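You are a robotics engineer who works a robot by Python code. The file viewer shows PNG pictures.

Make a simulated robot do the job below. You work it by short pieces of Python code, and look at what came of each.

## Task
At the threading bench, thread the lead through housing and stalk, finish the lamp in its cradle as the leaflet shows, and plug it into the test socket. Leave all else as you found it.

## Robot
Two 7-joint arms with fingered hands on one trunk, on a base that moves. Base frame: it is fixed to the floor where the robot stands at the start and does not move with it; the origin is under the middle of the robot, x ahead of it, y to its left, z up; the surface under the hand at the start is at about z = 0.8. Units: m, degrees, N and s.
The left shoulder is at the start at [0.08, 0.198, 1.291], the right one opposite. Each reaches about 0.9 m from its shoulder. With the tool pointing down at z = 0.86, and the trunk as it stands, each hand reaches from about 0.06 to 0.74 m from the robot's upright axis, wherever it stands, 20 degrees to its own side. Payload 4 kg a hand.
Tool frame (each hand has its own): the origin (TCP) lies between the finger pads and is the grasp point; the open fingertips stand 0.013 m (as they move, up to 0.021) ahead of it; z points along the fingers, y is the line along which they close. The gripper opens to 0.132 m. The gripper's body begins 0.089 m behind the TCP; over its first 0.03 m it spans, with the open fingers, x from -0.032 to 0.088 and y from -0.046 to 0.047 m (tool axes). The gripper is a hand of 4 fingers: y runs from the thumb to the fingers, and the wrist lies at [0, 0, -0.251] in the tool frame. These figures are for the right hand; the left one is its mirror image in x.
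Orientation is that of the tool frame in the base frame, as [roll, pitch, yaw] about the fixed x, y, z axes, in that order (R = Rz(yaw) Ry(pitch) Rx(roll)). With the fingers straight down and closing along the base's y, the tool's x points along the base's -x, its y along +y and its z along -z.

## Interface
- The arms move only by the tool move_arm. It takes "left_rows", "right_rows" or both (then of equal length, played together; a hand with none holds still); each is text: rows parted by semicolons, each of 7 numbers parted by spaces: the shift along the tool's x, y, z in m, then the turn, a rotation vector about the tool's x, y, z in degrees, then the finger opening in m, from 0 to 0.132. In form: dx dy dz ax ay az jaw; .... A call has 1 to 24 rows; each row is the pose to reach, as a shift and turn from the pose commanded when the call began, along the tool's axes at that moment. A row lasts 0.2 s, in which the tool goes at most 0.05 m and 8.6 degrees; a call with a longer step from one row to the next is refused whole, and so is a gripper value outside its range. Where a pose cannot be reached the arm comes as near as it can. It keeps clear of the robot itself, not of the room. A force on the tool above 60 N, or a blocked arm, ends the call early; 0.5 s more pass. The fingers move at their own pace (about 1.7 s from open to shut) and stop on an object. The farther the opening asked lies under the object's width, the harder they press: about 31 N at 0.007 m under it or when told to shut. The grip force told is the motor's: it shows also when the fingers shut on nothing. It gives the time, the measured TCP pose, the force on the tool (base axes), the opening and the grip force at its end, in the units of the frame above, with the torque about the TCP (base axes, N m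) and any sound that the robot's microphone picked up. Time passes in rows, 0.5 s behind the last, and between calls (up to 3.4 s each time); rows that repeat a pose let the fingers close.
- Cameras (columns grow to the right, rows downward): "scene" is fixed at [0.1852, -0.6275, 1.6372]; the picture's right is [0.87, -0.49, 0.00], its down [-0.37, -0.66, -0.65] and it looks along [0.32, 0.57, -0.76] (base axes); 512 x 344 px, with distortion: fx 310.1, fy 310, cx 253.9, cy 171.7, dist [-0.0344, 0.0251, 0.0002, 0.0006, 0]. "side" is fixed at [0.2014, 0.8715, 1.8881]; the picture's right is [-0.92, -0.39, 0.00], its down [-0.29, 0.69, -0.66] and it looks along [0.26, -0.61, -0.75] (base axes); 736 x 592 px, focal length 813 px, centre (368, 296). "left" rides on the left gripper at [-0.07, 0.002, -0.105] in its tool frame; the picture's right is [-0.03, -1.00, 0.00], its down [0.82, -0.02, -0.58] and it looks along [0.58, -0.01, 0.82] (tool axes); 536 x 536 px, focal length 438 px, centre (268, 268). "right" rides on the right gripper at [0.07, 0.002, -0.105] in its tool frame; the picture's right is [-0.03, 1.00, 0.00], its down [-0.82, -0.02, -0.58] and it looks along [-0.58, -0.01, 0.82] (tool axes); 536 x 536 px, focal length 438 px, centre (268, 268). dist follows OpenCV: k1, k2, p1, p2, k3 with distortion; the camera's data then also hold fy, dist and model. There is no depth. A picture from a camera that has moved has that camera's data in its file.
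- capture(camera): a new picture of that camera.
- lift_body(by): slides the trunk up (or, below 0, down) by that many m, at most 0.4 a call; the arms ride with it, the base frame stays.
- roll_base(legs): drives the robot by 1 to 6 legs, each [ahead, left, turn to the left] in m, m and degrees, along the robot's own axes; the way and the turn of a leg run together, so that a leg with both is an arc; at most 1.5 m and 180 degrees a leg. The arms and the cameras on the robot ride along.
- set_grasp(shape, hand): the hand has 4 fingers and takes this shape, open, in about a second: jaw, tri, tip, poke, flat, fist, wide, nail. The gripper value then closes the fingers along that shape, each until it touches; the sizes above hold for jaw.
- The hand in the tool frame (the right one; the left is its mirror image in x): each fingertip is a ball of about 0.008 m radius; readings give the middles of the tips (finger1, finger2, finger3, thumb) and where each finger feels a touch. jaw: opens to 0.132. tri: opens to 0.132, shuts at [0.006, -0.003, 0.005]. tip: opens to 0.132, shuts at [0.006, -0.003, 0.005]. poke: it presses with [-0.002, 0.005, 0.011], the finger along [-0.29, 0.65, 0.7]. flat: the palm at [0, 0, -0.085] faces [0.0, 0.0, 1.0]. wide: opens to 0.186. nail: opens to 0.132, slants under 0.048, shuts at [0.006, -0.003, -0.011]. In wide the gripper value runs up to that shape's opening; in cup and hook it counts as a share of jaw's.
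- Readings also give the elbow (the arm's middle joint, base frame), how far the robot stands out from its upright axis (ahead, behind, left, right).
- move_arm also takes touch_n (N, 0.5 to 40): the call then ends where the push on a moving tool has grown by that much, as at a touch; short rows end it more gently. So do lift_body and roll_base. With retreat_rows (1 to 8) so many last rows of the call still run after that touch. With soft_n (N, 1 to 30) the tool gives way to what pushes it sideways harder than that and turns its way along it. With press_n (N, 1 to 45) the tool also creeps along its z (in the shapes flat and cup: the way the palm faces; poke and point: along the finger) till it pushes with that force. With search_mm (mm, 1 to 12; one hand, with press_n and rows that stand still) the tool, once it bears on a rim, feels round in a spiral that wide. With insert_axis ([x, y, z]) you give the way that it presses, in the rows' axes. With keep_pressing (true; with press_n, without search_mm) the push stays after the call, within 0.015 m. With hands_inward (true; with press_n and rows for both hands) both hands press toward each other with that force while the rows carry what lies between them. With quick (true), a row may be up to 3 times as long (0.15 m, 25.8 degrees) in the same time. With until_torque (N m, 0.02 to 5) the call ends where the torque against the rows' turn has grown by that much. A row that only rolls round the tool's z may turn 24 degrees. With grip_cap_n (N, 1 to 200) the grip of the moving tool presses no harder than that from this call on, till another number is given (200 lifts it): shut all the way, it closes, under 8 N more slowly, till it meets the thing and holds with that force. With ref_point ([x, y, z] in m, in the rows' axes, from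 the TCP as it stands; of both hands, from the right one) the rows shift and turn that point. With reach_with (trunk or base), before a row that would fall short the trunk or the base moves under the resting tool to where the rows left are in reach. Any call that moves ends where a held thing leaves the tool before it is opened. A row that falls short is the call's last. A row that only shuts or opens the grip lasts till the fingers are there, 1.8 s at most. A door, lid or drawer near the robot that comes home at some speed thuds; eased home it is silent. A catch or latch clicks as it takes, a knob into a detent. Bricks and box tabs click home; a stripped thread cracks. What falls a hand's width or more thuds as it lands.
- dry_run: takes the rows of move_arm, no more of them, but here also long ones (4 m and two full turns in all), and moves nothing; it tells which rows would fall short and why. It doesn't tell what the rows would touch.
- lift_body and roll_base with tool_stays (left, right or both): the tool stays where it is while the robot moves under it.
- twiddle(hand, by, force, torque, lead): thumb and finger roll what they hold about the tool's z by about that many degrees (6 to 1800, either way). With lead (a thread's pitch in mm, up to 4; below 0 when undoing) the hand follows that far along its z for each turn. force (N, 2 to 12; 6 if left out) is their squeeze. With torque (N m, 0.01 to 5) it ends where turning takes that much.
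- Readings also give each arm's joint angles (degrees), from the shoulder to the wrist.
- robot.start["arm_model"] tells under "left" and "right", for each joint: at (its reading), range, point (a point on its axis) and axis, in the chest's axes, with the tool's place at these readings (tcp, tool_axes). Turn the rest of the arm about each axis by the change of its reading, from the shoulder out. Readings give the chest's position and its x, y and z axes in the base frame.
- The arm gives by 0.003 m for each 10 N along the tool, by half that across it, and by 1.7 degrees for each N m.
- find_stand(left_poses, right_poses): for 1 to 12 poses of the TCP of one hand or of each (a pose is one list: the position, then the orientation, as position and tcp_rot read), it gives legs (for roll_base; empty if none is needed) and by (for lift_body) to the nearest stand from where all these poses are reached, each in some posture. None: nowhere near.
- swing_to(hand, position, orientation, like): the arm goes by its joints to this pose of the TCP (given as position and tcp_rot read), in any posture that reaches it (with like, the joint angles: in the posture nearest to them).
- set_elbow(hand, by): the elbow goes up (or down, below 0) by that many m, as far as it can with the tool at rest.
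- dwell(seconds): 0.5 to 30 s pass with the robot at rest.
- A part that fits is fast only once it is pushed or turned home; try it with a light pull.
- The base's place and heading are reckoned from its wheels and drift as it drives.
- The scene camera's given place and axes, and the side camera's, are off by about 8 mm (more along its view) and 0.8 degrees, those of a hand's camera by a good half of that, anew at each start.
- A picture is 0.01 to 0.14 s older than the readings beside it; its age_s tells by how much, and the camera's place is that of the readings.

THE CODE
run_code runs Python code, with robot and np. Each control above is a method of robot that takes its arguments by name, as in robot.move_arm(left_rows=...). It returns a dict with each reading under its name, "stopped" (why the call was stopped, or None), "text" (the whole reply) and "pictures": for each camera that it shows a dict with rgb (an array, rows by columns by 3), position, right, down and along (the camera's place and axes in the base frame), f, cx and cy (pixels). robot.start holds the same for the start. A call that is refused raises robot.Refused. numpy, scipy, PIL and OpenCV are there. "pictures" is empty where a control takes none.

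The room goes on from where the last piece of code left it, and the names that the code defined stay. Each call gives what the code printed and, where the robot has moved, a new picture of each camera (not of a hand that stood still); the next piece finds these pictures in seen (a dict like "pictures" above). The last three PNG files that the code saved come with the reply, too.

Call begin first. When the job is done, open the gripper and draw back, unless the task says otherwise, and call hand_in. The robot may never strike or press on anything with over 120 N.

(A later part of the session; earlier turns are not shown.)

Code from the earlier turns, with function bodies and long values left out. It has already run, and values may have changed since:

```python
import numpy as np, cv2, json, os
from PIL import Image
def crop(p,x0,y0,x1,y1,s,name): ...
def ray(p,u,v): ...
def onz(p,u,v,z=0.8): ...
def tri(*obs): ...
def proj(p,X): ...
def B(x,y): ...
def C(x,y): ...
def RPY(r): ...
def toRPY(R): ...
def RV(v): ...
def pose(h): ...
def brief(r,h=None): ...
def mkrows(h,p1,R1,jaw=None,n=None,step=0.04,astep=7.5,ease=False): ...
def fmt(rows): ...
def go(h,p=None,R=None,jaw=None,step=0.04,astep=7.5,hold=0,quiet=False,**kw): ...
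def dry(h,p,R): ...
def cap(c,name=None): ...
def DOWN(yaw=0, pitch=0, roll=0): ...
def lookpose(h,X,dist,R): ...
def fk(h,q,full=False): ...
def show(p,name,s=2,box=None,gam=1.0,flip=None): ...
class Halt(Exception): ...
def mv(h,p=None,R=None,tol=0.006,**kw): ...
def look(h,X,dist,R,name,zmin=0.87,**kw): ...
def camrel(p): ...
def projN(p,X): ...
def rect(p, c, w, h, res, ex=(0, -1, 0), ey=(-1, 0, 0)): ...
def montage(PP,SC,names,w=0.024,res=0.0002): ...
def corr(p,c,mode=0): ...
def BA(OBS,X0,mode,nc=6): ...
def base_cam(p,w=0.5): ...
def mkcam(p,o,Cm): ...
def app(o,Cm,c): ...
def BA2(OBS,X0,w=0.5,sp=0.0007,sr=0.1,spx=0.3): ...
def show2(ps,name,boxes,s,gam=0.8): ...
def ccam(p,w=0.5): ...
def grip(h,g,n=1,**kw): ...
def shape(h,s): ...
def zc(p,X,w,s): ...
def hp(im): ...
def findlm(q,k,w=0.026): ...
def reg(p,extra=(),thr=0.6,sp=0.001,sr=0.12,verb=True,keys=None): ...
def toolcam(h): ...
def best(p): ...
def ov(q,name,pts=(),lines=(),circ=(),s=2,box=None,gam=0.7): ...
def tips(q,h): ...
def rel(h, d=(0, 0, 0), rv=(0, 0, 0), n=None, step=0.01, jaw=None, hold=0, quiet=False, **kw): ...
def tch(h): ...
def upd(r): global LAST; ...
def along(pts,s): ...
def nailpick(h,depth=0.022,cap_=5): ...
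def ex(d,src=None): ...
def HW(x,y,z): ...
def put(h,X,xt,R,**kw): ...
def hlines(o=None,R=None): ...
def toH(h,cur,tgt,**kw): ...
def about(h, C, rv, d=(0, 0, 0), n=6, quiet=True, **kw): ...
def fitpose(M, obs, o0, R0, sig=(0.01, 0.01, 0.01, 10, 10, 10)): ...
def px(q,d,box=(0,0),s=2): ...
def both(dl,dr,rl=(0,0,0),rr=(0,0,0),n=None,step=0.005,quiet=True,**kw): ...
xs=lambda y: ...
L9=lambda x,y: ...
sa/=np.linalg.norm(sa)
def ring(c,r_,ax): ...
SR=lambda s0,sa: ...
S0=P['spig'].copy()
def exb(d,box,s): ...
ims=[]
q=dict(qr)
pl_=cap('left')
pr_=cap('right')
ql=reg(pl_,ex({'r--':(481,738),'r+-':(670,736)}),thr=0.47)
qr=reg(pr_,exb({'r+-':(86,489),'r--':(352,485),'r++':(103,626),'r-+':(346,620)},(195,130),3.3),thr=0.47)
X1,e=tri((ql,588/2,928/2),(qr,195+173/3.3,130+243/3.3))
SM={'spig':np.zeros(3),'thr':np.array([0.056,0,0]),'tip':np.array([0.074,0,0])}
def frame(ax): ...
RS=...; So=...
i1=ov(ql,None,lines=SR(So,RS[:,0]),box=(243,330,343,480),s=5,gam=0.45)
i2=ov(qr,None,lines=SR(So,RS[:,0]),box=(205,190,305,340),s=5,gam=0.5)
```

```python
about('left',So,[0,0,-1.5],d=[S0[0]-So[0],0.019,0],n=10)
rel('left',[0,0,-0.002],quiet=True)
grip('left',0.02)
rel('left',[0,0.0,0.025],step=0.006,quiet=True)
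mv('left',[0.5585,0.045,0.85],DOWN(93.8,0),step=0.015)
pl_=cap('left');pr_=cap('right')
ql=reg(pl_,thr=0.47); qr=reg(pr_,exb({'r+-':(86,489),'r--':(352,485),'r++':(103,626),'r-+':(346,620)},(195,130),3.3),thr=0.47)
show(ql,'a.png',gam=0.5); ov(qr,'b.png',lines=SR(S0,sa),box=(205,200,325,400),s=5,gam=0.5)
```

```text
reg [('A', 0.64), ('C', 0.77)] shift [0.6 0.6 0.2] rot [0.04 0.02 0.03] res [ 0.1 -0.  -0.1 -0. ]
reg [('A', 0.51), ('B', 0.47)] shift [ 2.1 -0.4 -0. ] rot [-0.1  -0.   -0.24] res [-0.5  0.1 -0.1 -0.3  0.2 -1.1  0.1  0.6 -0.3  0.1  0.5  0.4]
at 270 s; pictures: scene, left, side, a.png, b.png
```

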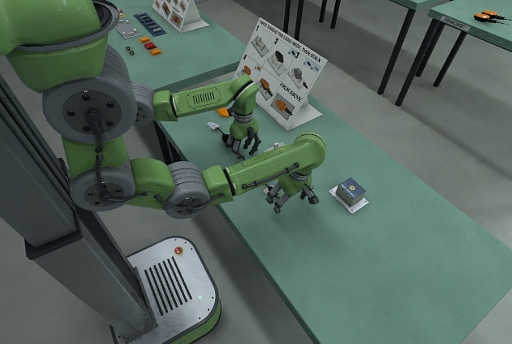

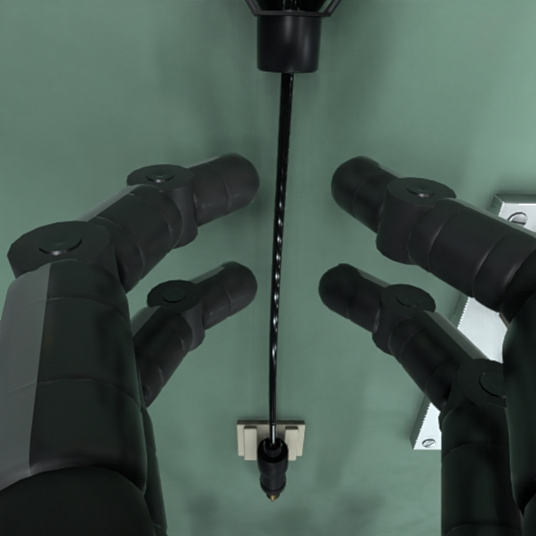

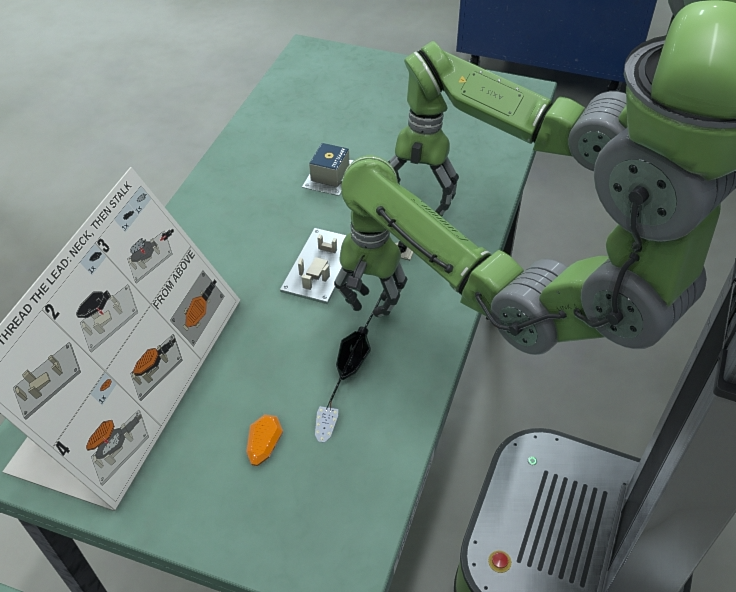

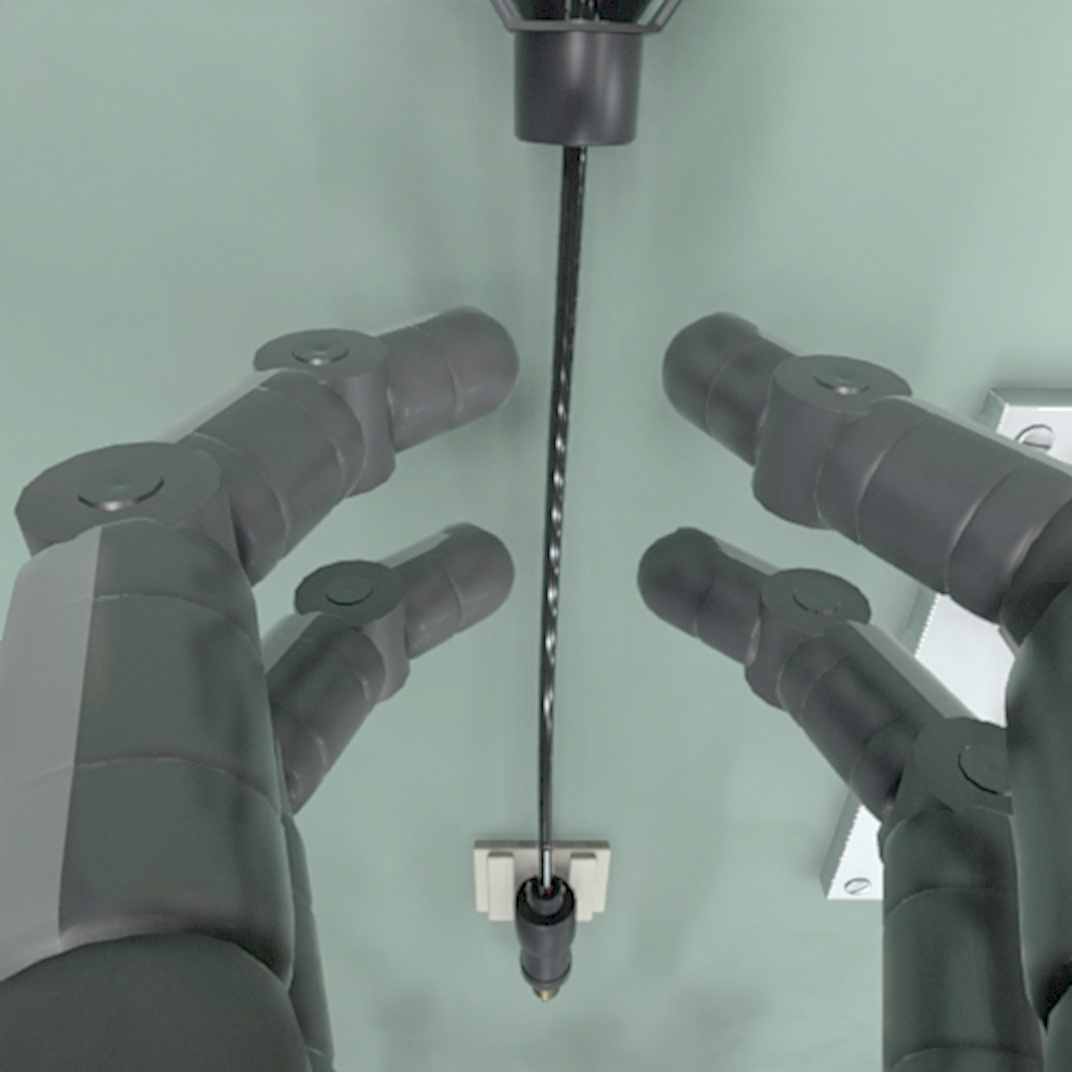

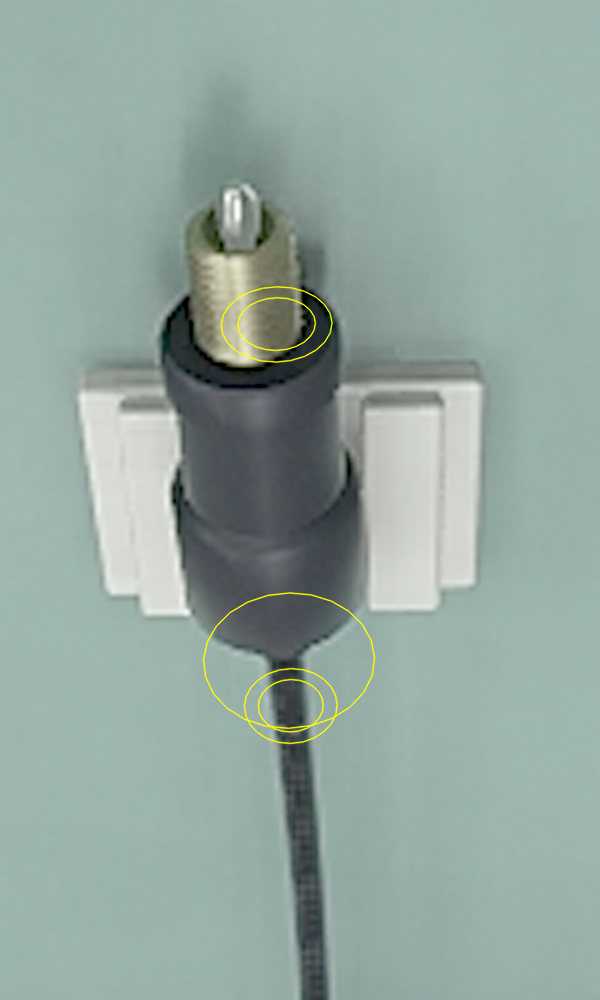

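```python
cp=np.array([onz(ql,u/2,v/2,z) for u,v,z in [(575,150,0.818),(567,280,0.816),(560,420,0.8135),(552,600,0.8115),(545,860,0.812)]]); print(cp)
f_=lambda y:np.array([np.interp(-y,-cp[:,1],cp[:,i]) for i in range(3)])
a1,a2=f_(0.030),f_(0.066); d_=a2-a1; yaw=np.degrees(np.arctan2(d_[1],d_[0])); print(a1,a2,yaw)
put('left',(a1+a2)/2+[0,0,0.008],np.array([0,0,0.006]),DOWN(yaw,0),step=0.008)
put('left',(a1+a2)/2,np.array([0,0,0.006]),DOWN(yaw,0),step=0.004)
r=grip('left',0.0,n=3,grip_cap_n=8); brief(r,'left'); tch('left')
mv('right',[0.574,-0.15,0.855],DOWN(95,0),jaw=0.036,step=0.015)
ql=reg(cap('left'),thr=0.47); qr=reg(cap('right'),thr=0.47)
show(ql,'a.png',gam=0.5); show(qr,'b.png',gam=0.5)
```

```text
[[ 0.5562  0.0876  0.818 ]
 [ 0.5572  0.0669  0.816 ]
 [ 0.5589  0.0394  0.8135]
 [ 0.5618 -0.0058  0.8115]
 [ 0.5689 -0.0996  0.812 ]]
[0.5595 0.03   0.8131] [0.5573 0.066  0.8159] 93.54476714064745
left p [0.5573, 0.0468, 0.8207] r [179.7, 0.1, -86.2] F [-0.3, 0.2, -0.1] T [0.01, 0.0, 0.0] gap 0.0001 gf 7.9 j [-22.0, -3.1, 31.1, 68.0, 140.0, 118.3, -14.6]
  t 273.9 stopped None {'left_mean force': [0.18, -0.01, 0.17], 'right_mean force': [0.1, -0.02, -0.04], "left joints allow a turn about the tool's z of": [160.0, -190.0], 'stops so far': 2}
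  tips [[-0.0176, 0.0089, 0.007], [0.0179, 0.0048, 0.0068], [0.0183, -0.0073, 0.006], [-0.0179, -0.008, 0.0076]] touch None
no landmarks
reg [('A', 0.58)] shift [ 1.3 -0.3 -0. ] rot [ 0.02 -0.08  0.04] res [-0.1 -0. ]
at 275 s; pictures: scene, right, left, side, a.png, b.png
```

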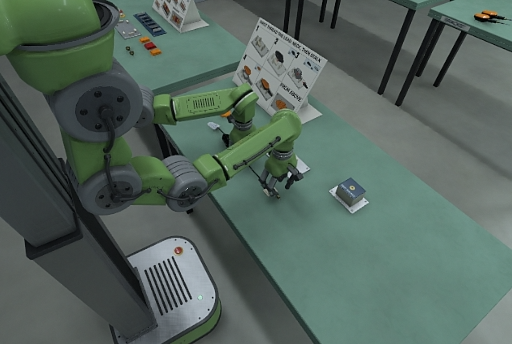

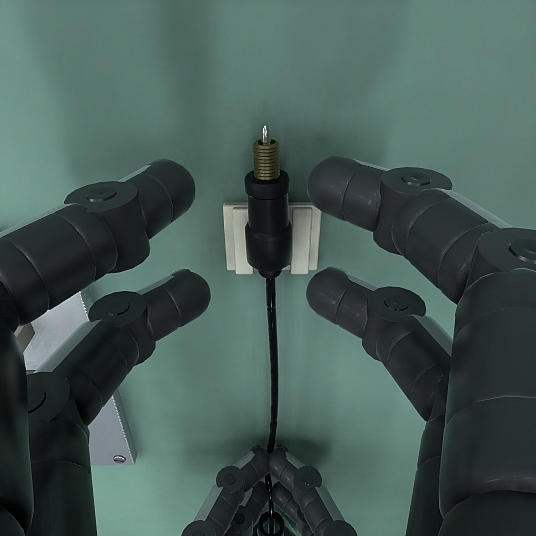

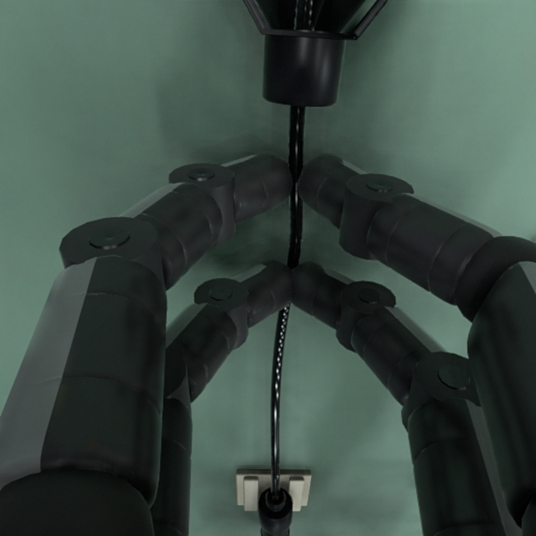

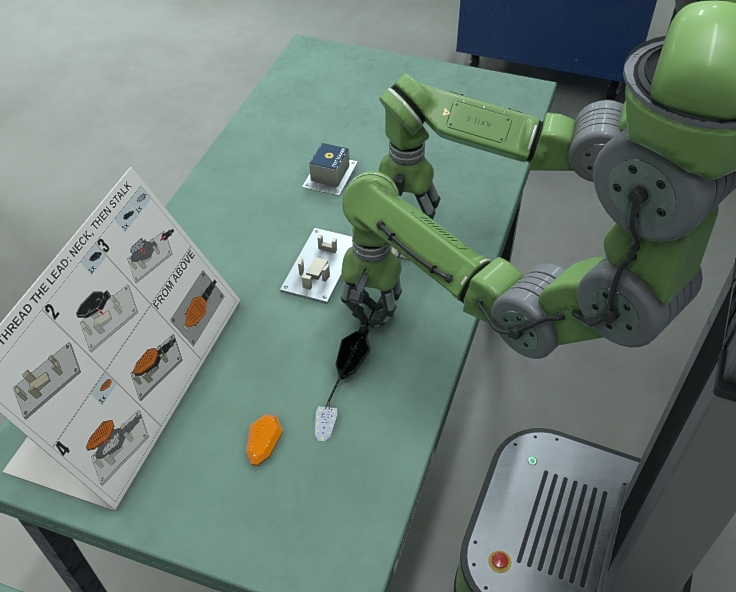

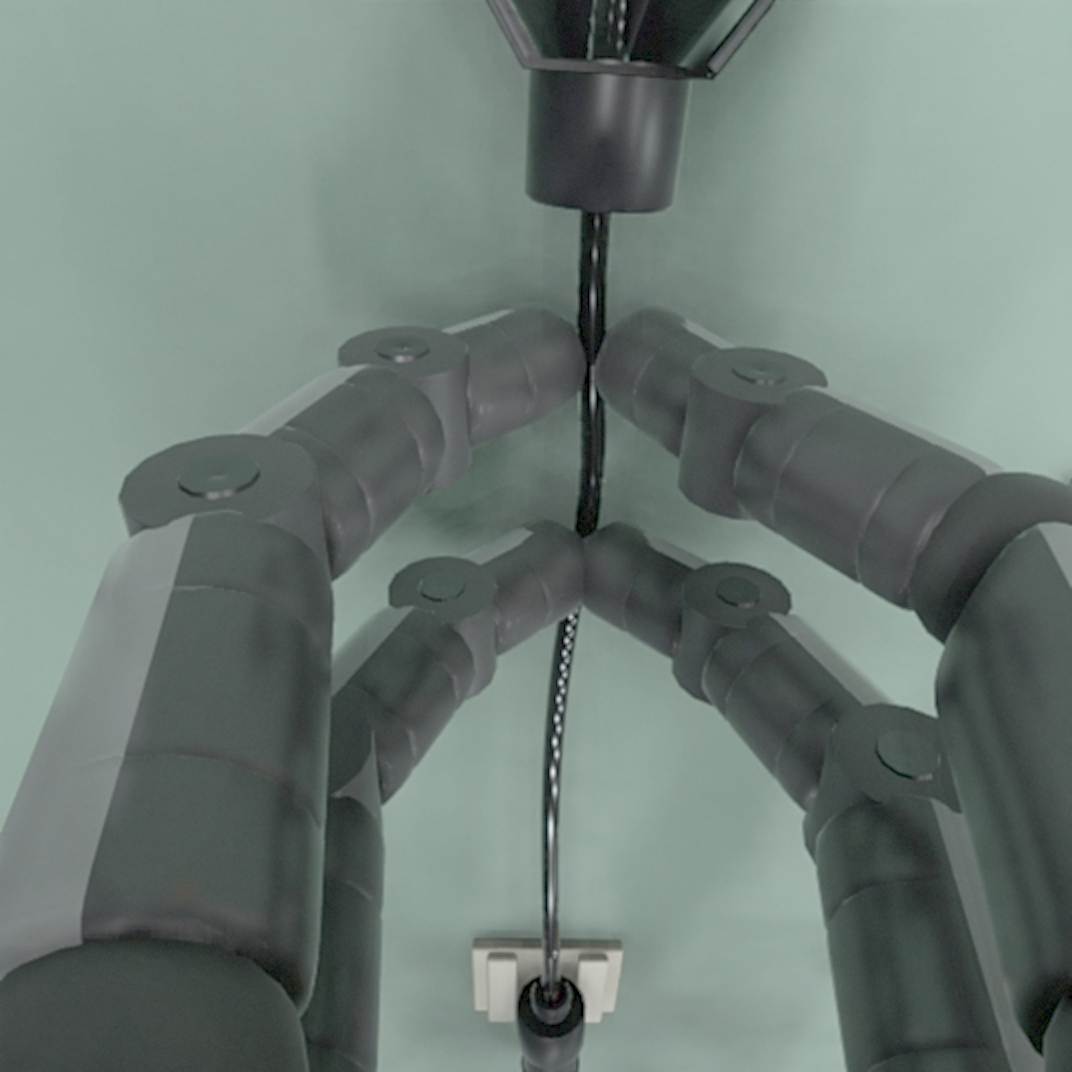

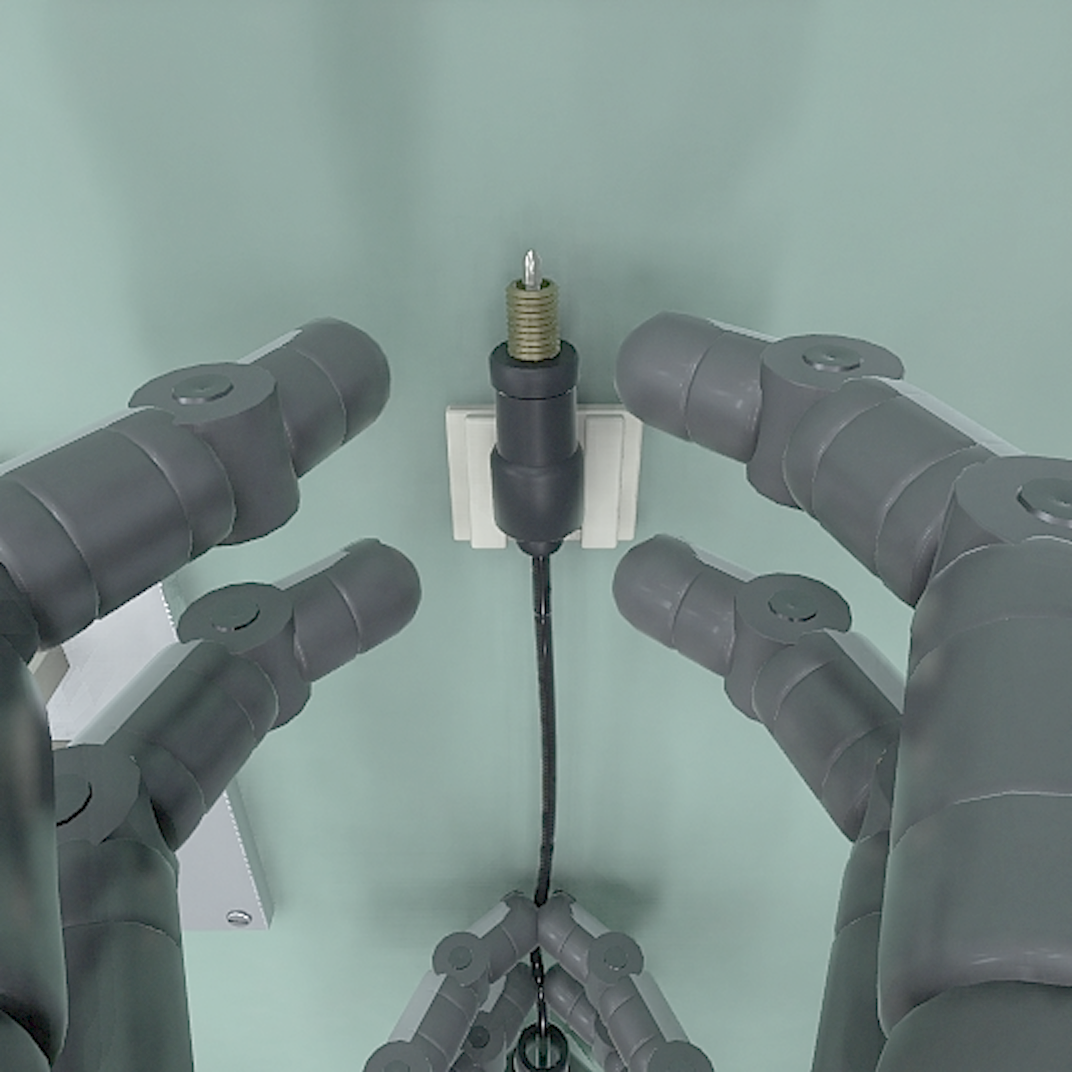

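```python
ql=reg(ql if False else cap('left'),ex({'r-+':(472,946),'r++':(622,947),'r--':(476,1009),'r+-':(616,1010)}),thr=0.47)
qr=reg(cap('right'),ex({'r+-':(446,408),'r++':(454,539),'r-+':(634,539)}),thr=0.47)
So,RS=fitpose(SM,[(ql,'spig',(552/2,998/2)),(qr,'thr',(532/2,286/2))],np.array([0.570,-0.112,0.8133]),frame(np.array([0.08,-1,-0.01])),sig=(.01,.01,.0007,1.5,1.5,10))
ax=RS[:,0]; print(ax)
ov(qr,'a.png',lines=SR(So,ax),box=(215,110,315,300),s=5,gam=0.5)
yaw=np.degrees(np.arctan2(-ax[1],-ax[0])); print(yaw)
G=So+ax*0.0345; G[2]=0.8165
put('right',G+[0,0,0.012],np.array([0,0,0.005]),DOWN(yaw,0),step=0.008,jaw=0.03)
put('right',G,np.array([0,0,0.005]),DOWN(yaw,0),step=0.002)
brief({},'right'); tch('right')
qr=reg(cap('right'),thr=0.47); t,R=best(qr); print((R.T@(So-t)*1000).round(1),(R.T@(So+ax*0.056-t)*1000).round(1))
ov(qr,'b.png',lines=SR(So,ax),gam=0.5)
```

```text
reg [] shift [ 1.  -0.3 -0.3] rot [0.09 0.01 0.06] res [ 0.4  0.4  0.8  0.7 -0.5 -0.7 -0.7 -0.5]
reg [('A', 0.58)] shift [ 2.  -0.3 -0.3] rot [ 0.01 -0.02 -0.04] res [-0.2  0.1  0.  -0.9 -0.   0.5  0.2  0.1]
fit [ 0.57   -0.1097  0.8147] [  0.    -0.39 -84.5 ] res [ 0.  -0.3 -0.  -0.1]
[ 0.0958 -0.9954  0.0068]
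95.49625117160159
right p [0.5741, -0.1443, 0.8199] r [-179.8, -0.1, -84.3] F [0.2, 0.1, -0.2] T [0.01, 0.01, 0.0] gap 0.029 gf 0.1 j [-7.4, -10.8, 43.4, 61.3, 141.9, 114.6, -35.7]
  t None stopped None 
  tips [[0.0171, 0.0233, 0.0047], [-0.0178, 0.0224, 0.0046], [-0.0181, -0.0216, 0.0051], [0.0186, -0.0224, 0.0052]] touch None
no landmarks
[-34.8  -0.2   4.8] [21.2  0.   4.5]
at 278 s; pictures: scene, right, side, a.png, b.png
```

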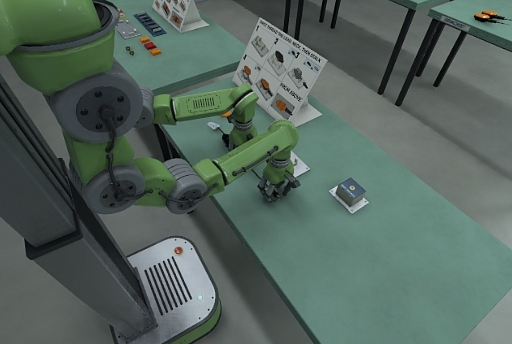

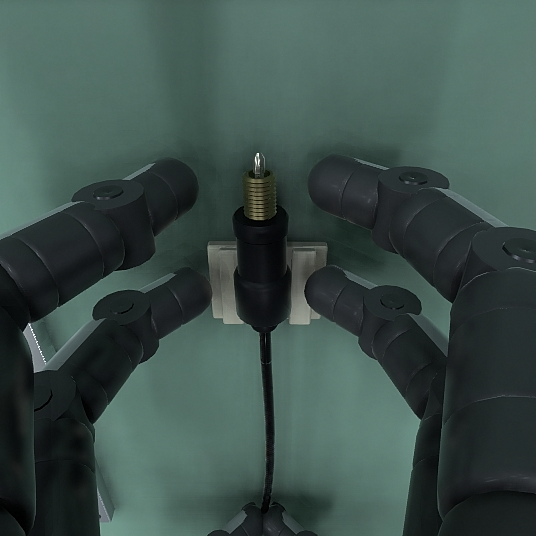

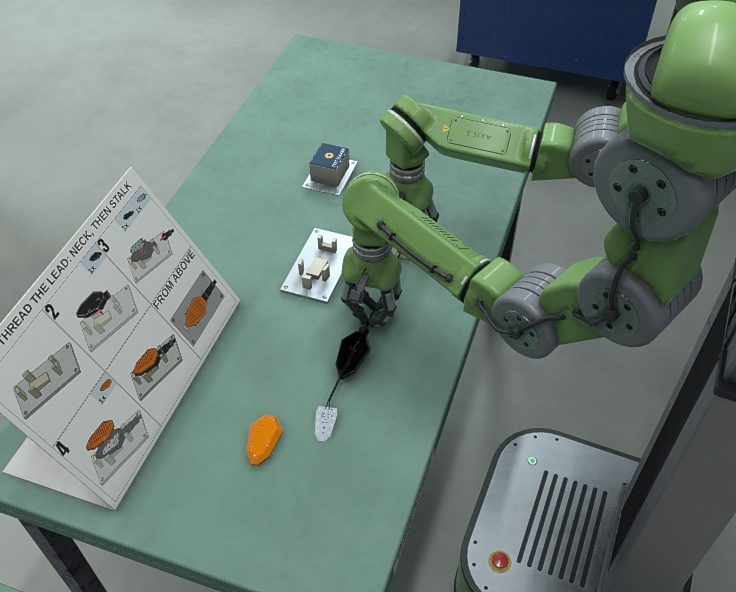

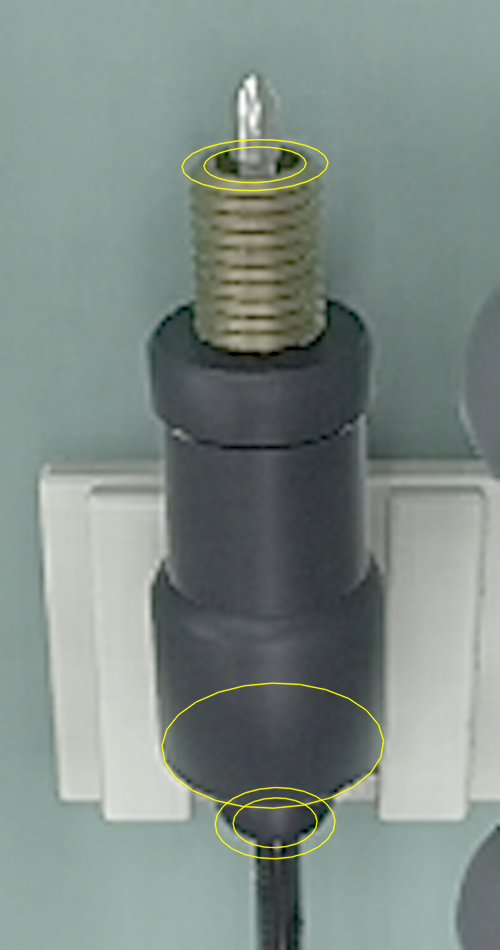

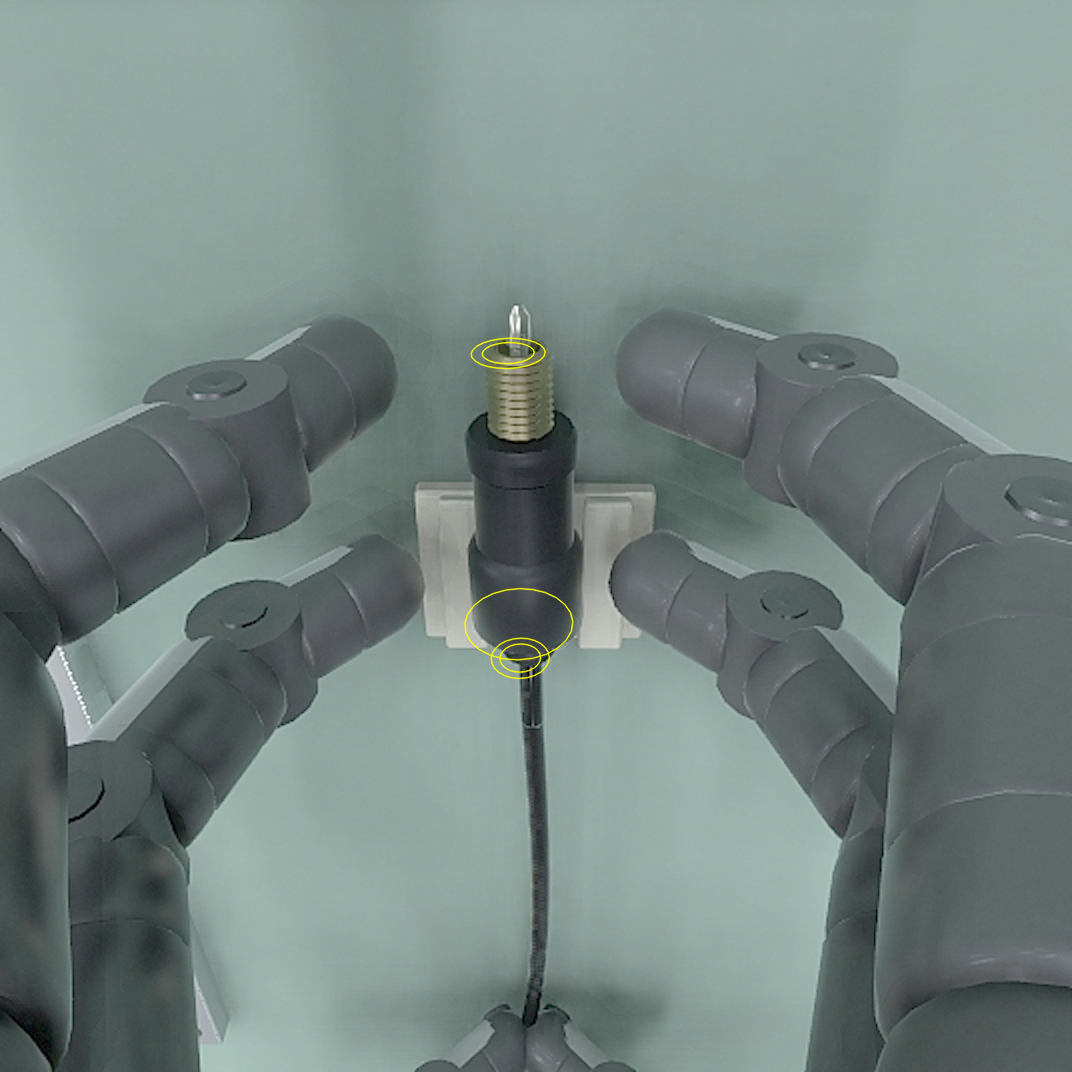

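```python
rel('right',[-0.0018,0.0012,0],quiet=True)
r=grip('right',0.0,n=4,grip_cap_n=8); brief(r,'right'); tch('right')
i1=ov(ccam(cap('right')),None,box=(150,120,370,420),s=2.4,gam=0.5)
rel('right',[0,0.001,0.005],step=0.0015,quiet=True); tch('right')
i2=ov(ccam(cap('right')),None,box=(150,120,370,420),s=2.4,gam=0.5)
Image.fromarray(np.hstack([i1,i2])).save('a.png')
```

```text
right p [0.5718, -0.1426, 0.8198] r [-179.8, 0.0, -84.4] F [0.3, -0.2, 1.6] T [0.03, -0.03, -0.07] gap 0.0086 gf 8.3 j [-7.7, -11.3, 43.5, 61.7, 142.0, 114.7, -35.4]
  t 280.5 stopped None {'left_mean force': [0.08, -0.09, 0.26], 'right_mean force': [0.42, 0.32, 0.98], 'right_touch': [[0.0181, 0.0041, 0.0067], [-0.014, 0.0175, 0.0142], [-0.0221, -0.0148, 0.0147], [0.0175, -0.0035, 0.0068]], "right joints allow a turn about the tool's z of": [210.0, -140.0], 'stops so far': 2}
  tips [[0.0182, 0.0093, 0.0043], [-0.0179, 0.0201, 0.0045], [-0.0175, -0.0162, 0.0057], [0.0181, -0.008, 0.0048]] touch [[0.0181, 0.0041, 0.0067], [-0.014, 0.0175, 0.0142], [-0.0221, -0.0148, 0.0147], [0.0175, -0.0035, 0.0068]]
  tips [[0.0182, 0.0093, 0.0043], [-0.0179, 0.014, 0.0039], [-0.0183, -0.0103, 0.0041], [0.0181, -0.008, 0.0048]] touch [[0.0181, 0.0038, 0.0068], [-0.0182, 0.0093, 0.0076], [-0.0181, -0.0055, 0.0065], [0.0193, -0.0021, 0.0069]]
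at 282 s; pictures: scene, right, side, a.png
```

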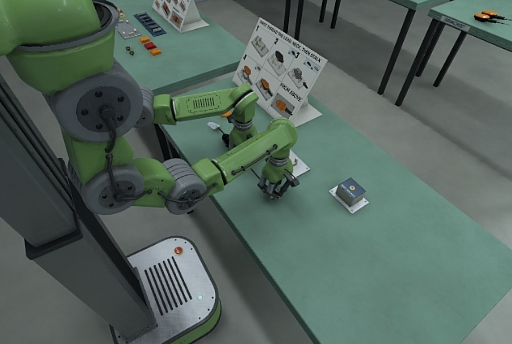

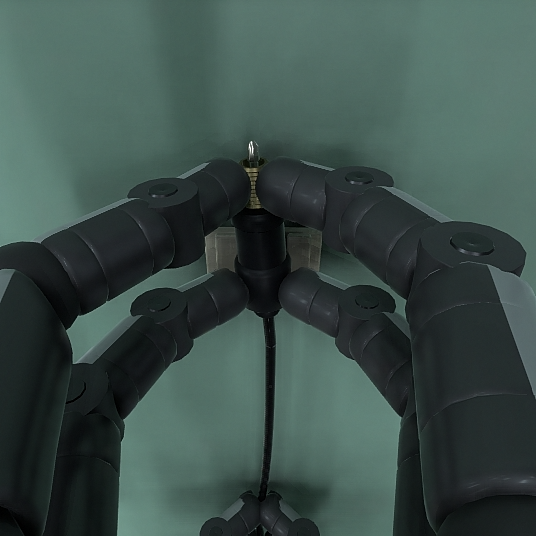

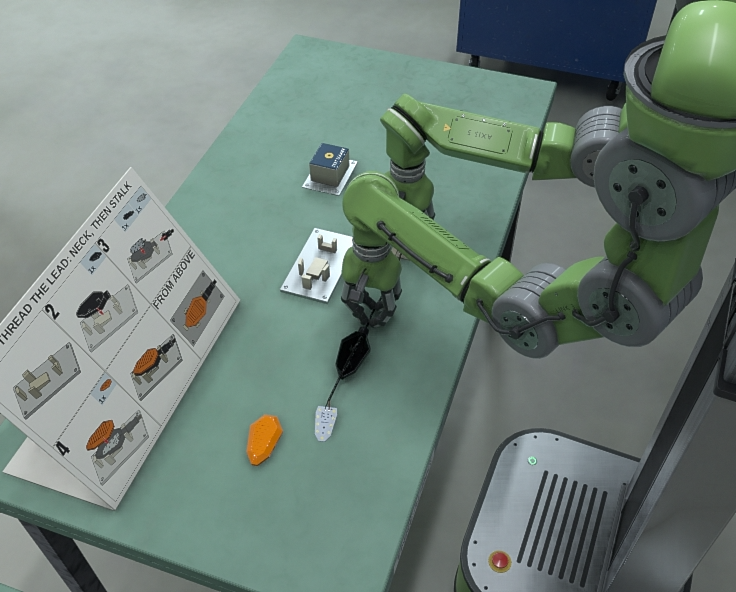

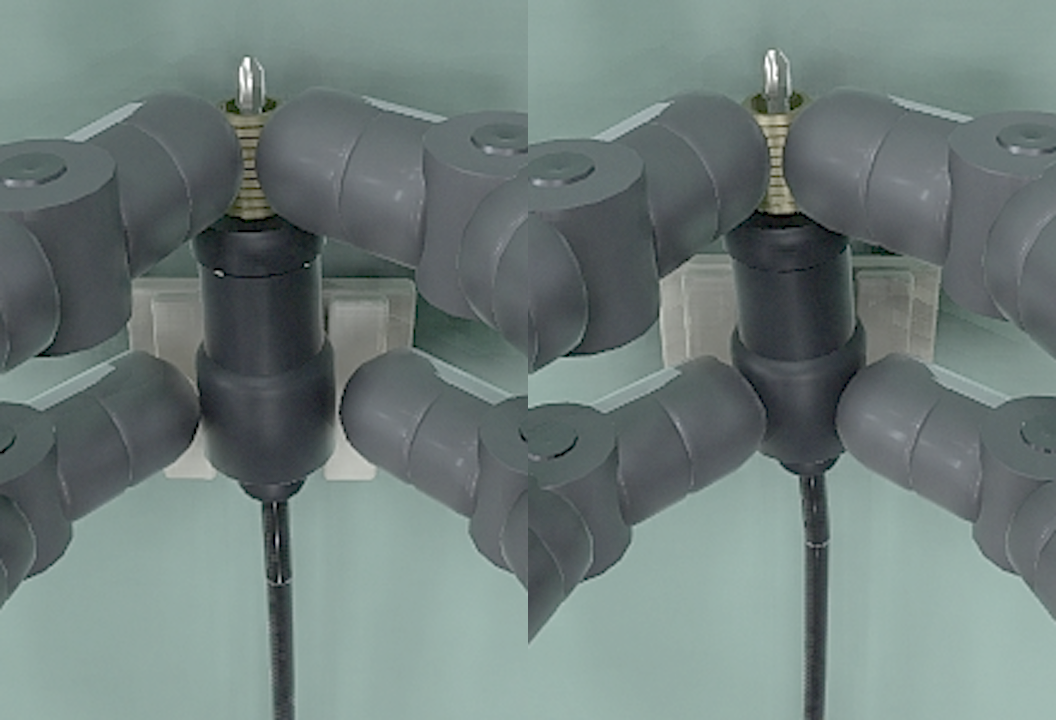

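```python
ims=[]
for i in range(3):
    rel('right',[-0.0028,0.027,0],step=0.002,quiet=True)
    ims.append(ov(ccam(cap('right')),None,box=(180,0,350,536),s=2,gam=0.5))
Image.fromarray(np.hstack(ims)).save('a.png'); brief({}); tch('right')
show(cap('left'),'b.png',gam=0.5)
```

```text
left p [0.5571, 0.0465, 0.8208] r [179.8, 0.1, -86.3] F [-0.3, -0.1, -0.4] T [-0.02, -0.01, 0.03] gap 0.0001 gf 8.2 j [-22.0, -3.0, 31.0, 68.0, 140.1, 118.3, -14.6]
right p [0.5634, -0.0621, 0.8259] r [-179.8, -0.1, -84.3] F [-1.1, -4.4, 5.0] T [-0.02, 0.01, 0.04] gap 0.0033 gf 4.6 j [-19.2, -8.2, 41.9, 61.0, 141.1, 116.0, -24.7]
  t None stopped None 
  tips [[0.0179, 0.0061, 0.0022], [-0.0179, 0.01, 0.003], [-0.0176, -0.0064, 0.0033], [0.0185, -0.0058, 0.0045]] touch [None, [-0.0186, 0.0068, 0.0108], [-0.014, -0.0043, 0.0117], None]
at 291 s; pictures: scene, right, side, a.png, b.png
```

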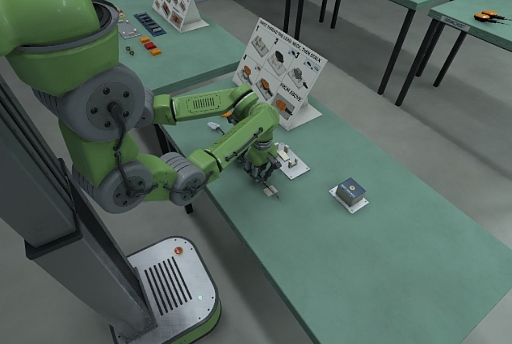

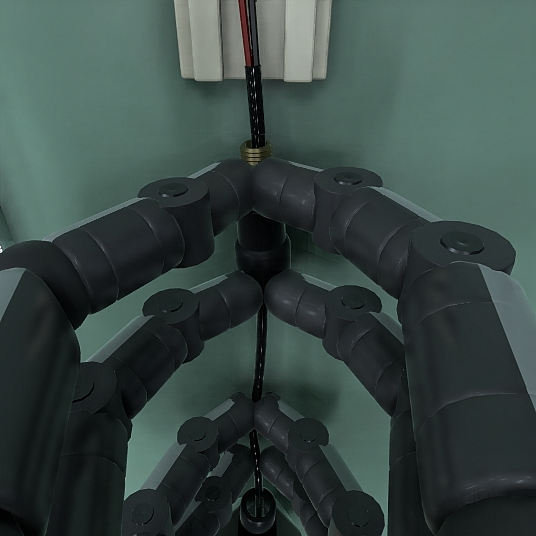

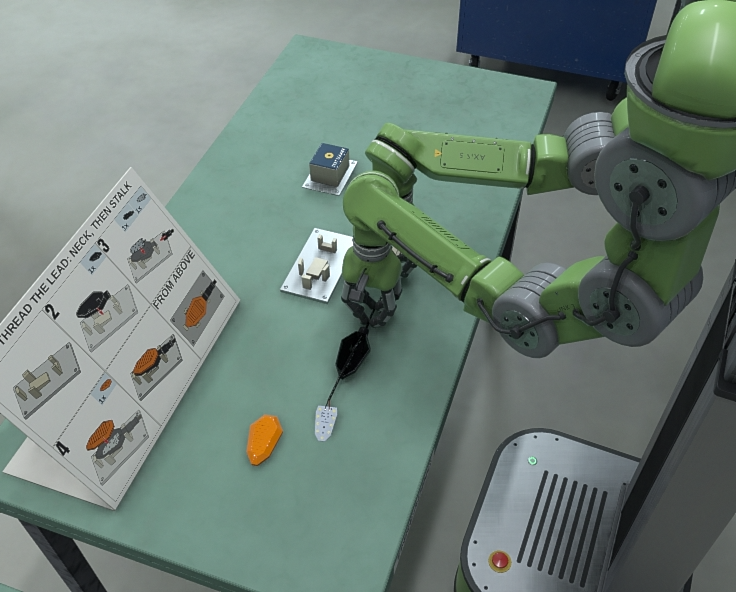

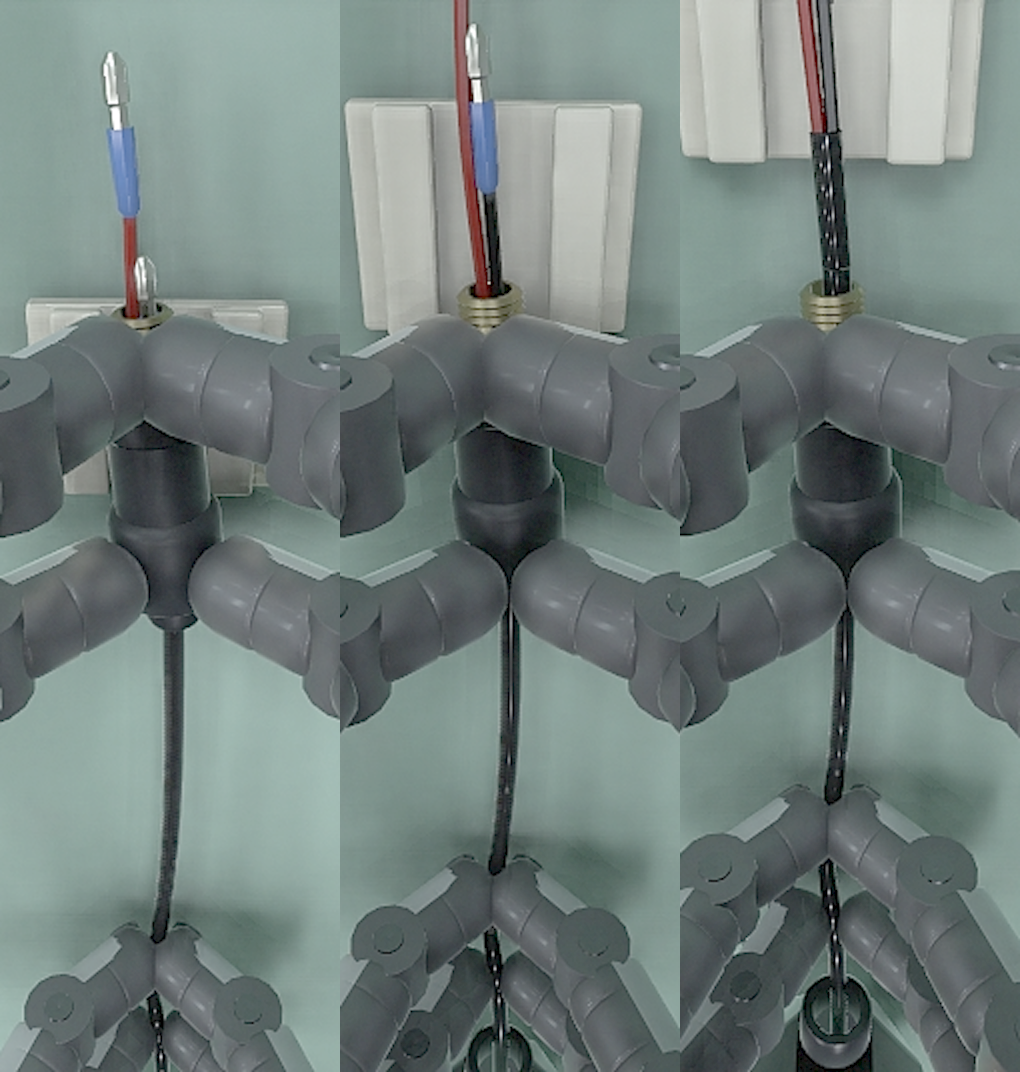

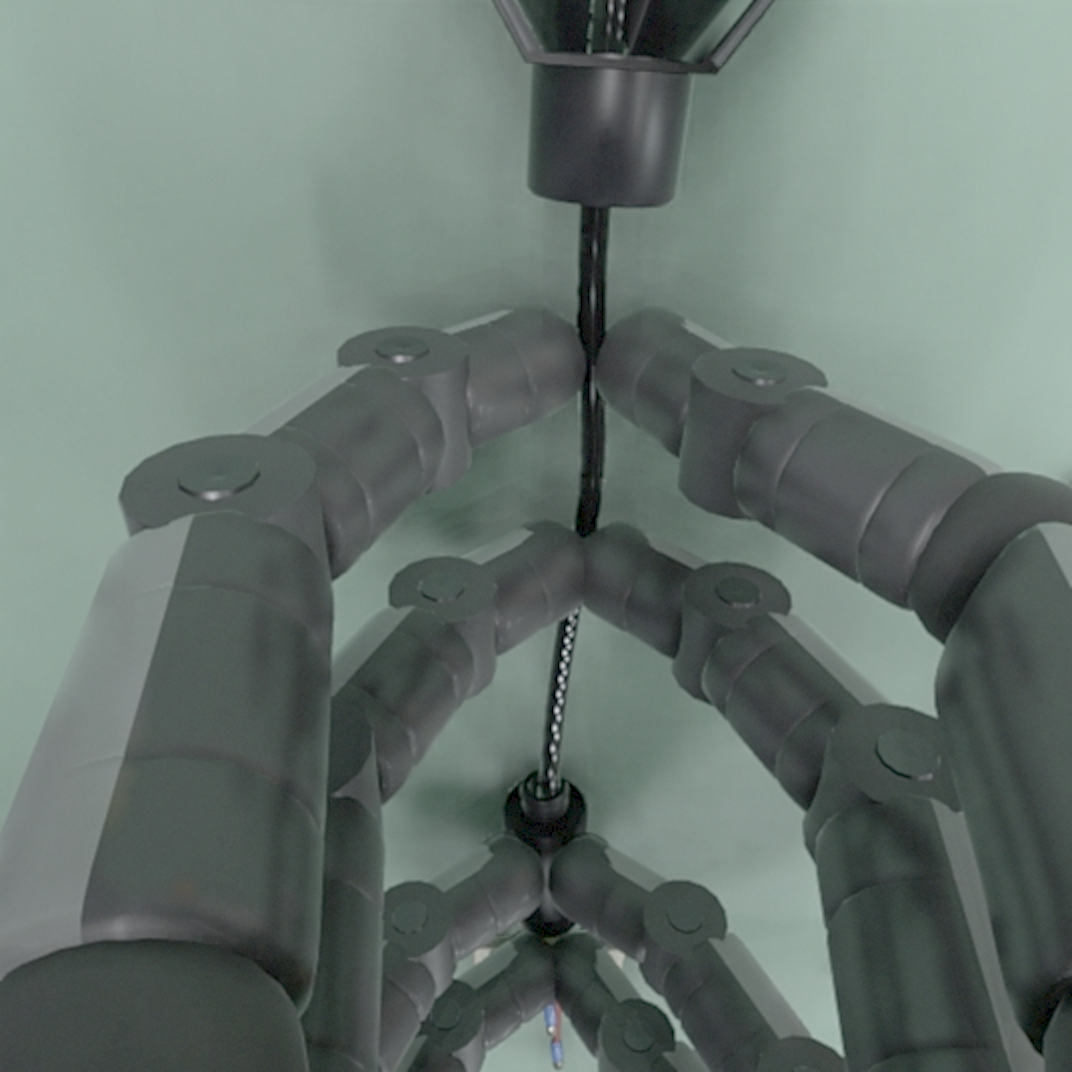

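```python
rel('right',[0,0,0.003],quiet=True)
grip('right',0.03)
rel('right',[0,-0.01,0.03],step=0.008,quiet=True)
mv('right',[0.566,-0.085,0.86],DOWN(95,-3),step=0.015)
shape('right','nail'); grip('right',0.034)
ql=reg(cap('left'),thr=0.47); qr=reg(cap('right'),thr=0.47)
show(ql,'a.png',box=(200,330,360,536),s=5,gam=0.5); show(qr,'b.png',gam=0.5)
```

```text
right p [0.5636, -0.0613, 0.8285] r [-179.8, -0.1, -84.3] F [-0.5, 0.5, 1.1] T [-0.03, -0.03, 0.02] gap 0.0007 gf 5.4 j [-19.4, -8.4, 42.2, 61.2, 141.0, 116.3, -24.8]
  t 292.5 stopped stopped in row 1 (right hand): the held thing left the tool; the commanded pose is now the measured one {"right joints allow a turn about the tool's z of": [200.0, -150.0], 'stops so far': 2, 'stopped in row 1 (right hand)': 'the held thing left the tool; the commanded pose is now the measured one'}
no landmarks
no landmarks
at 299 s; pictures: scene, right, side, a.png, b.png
```

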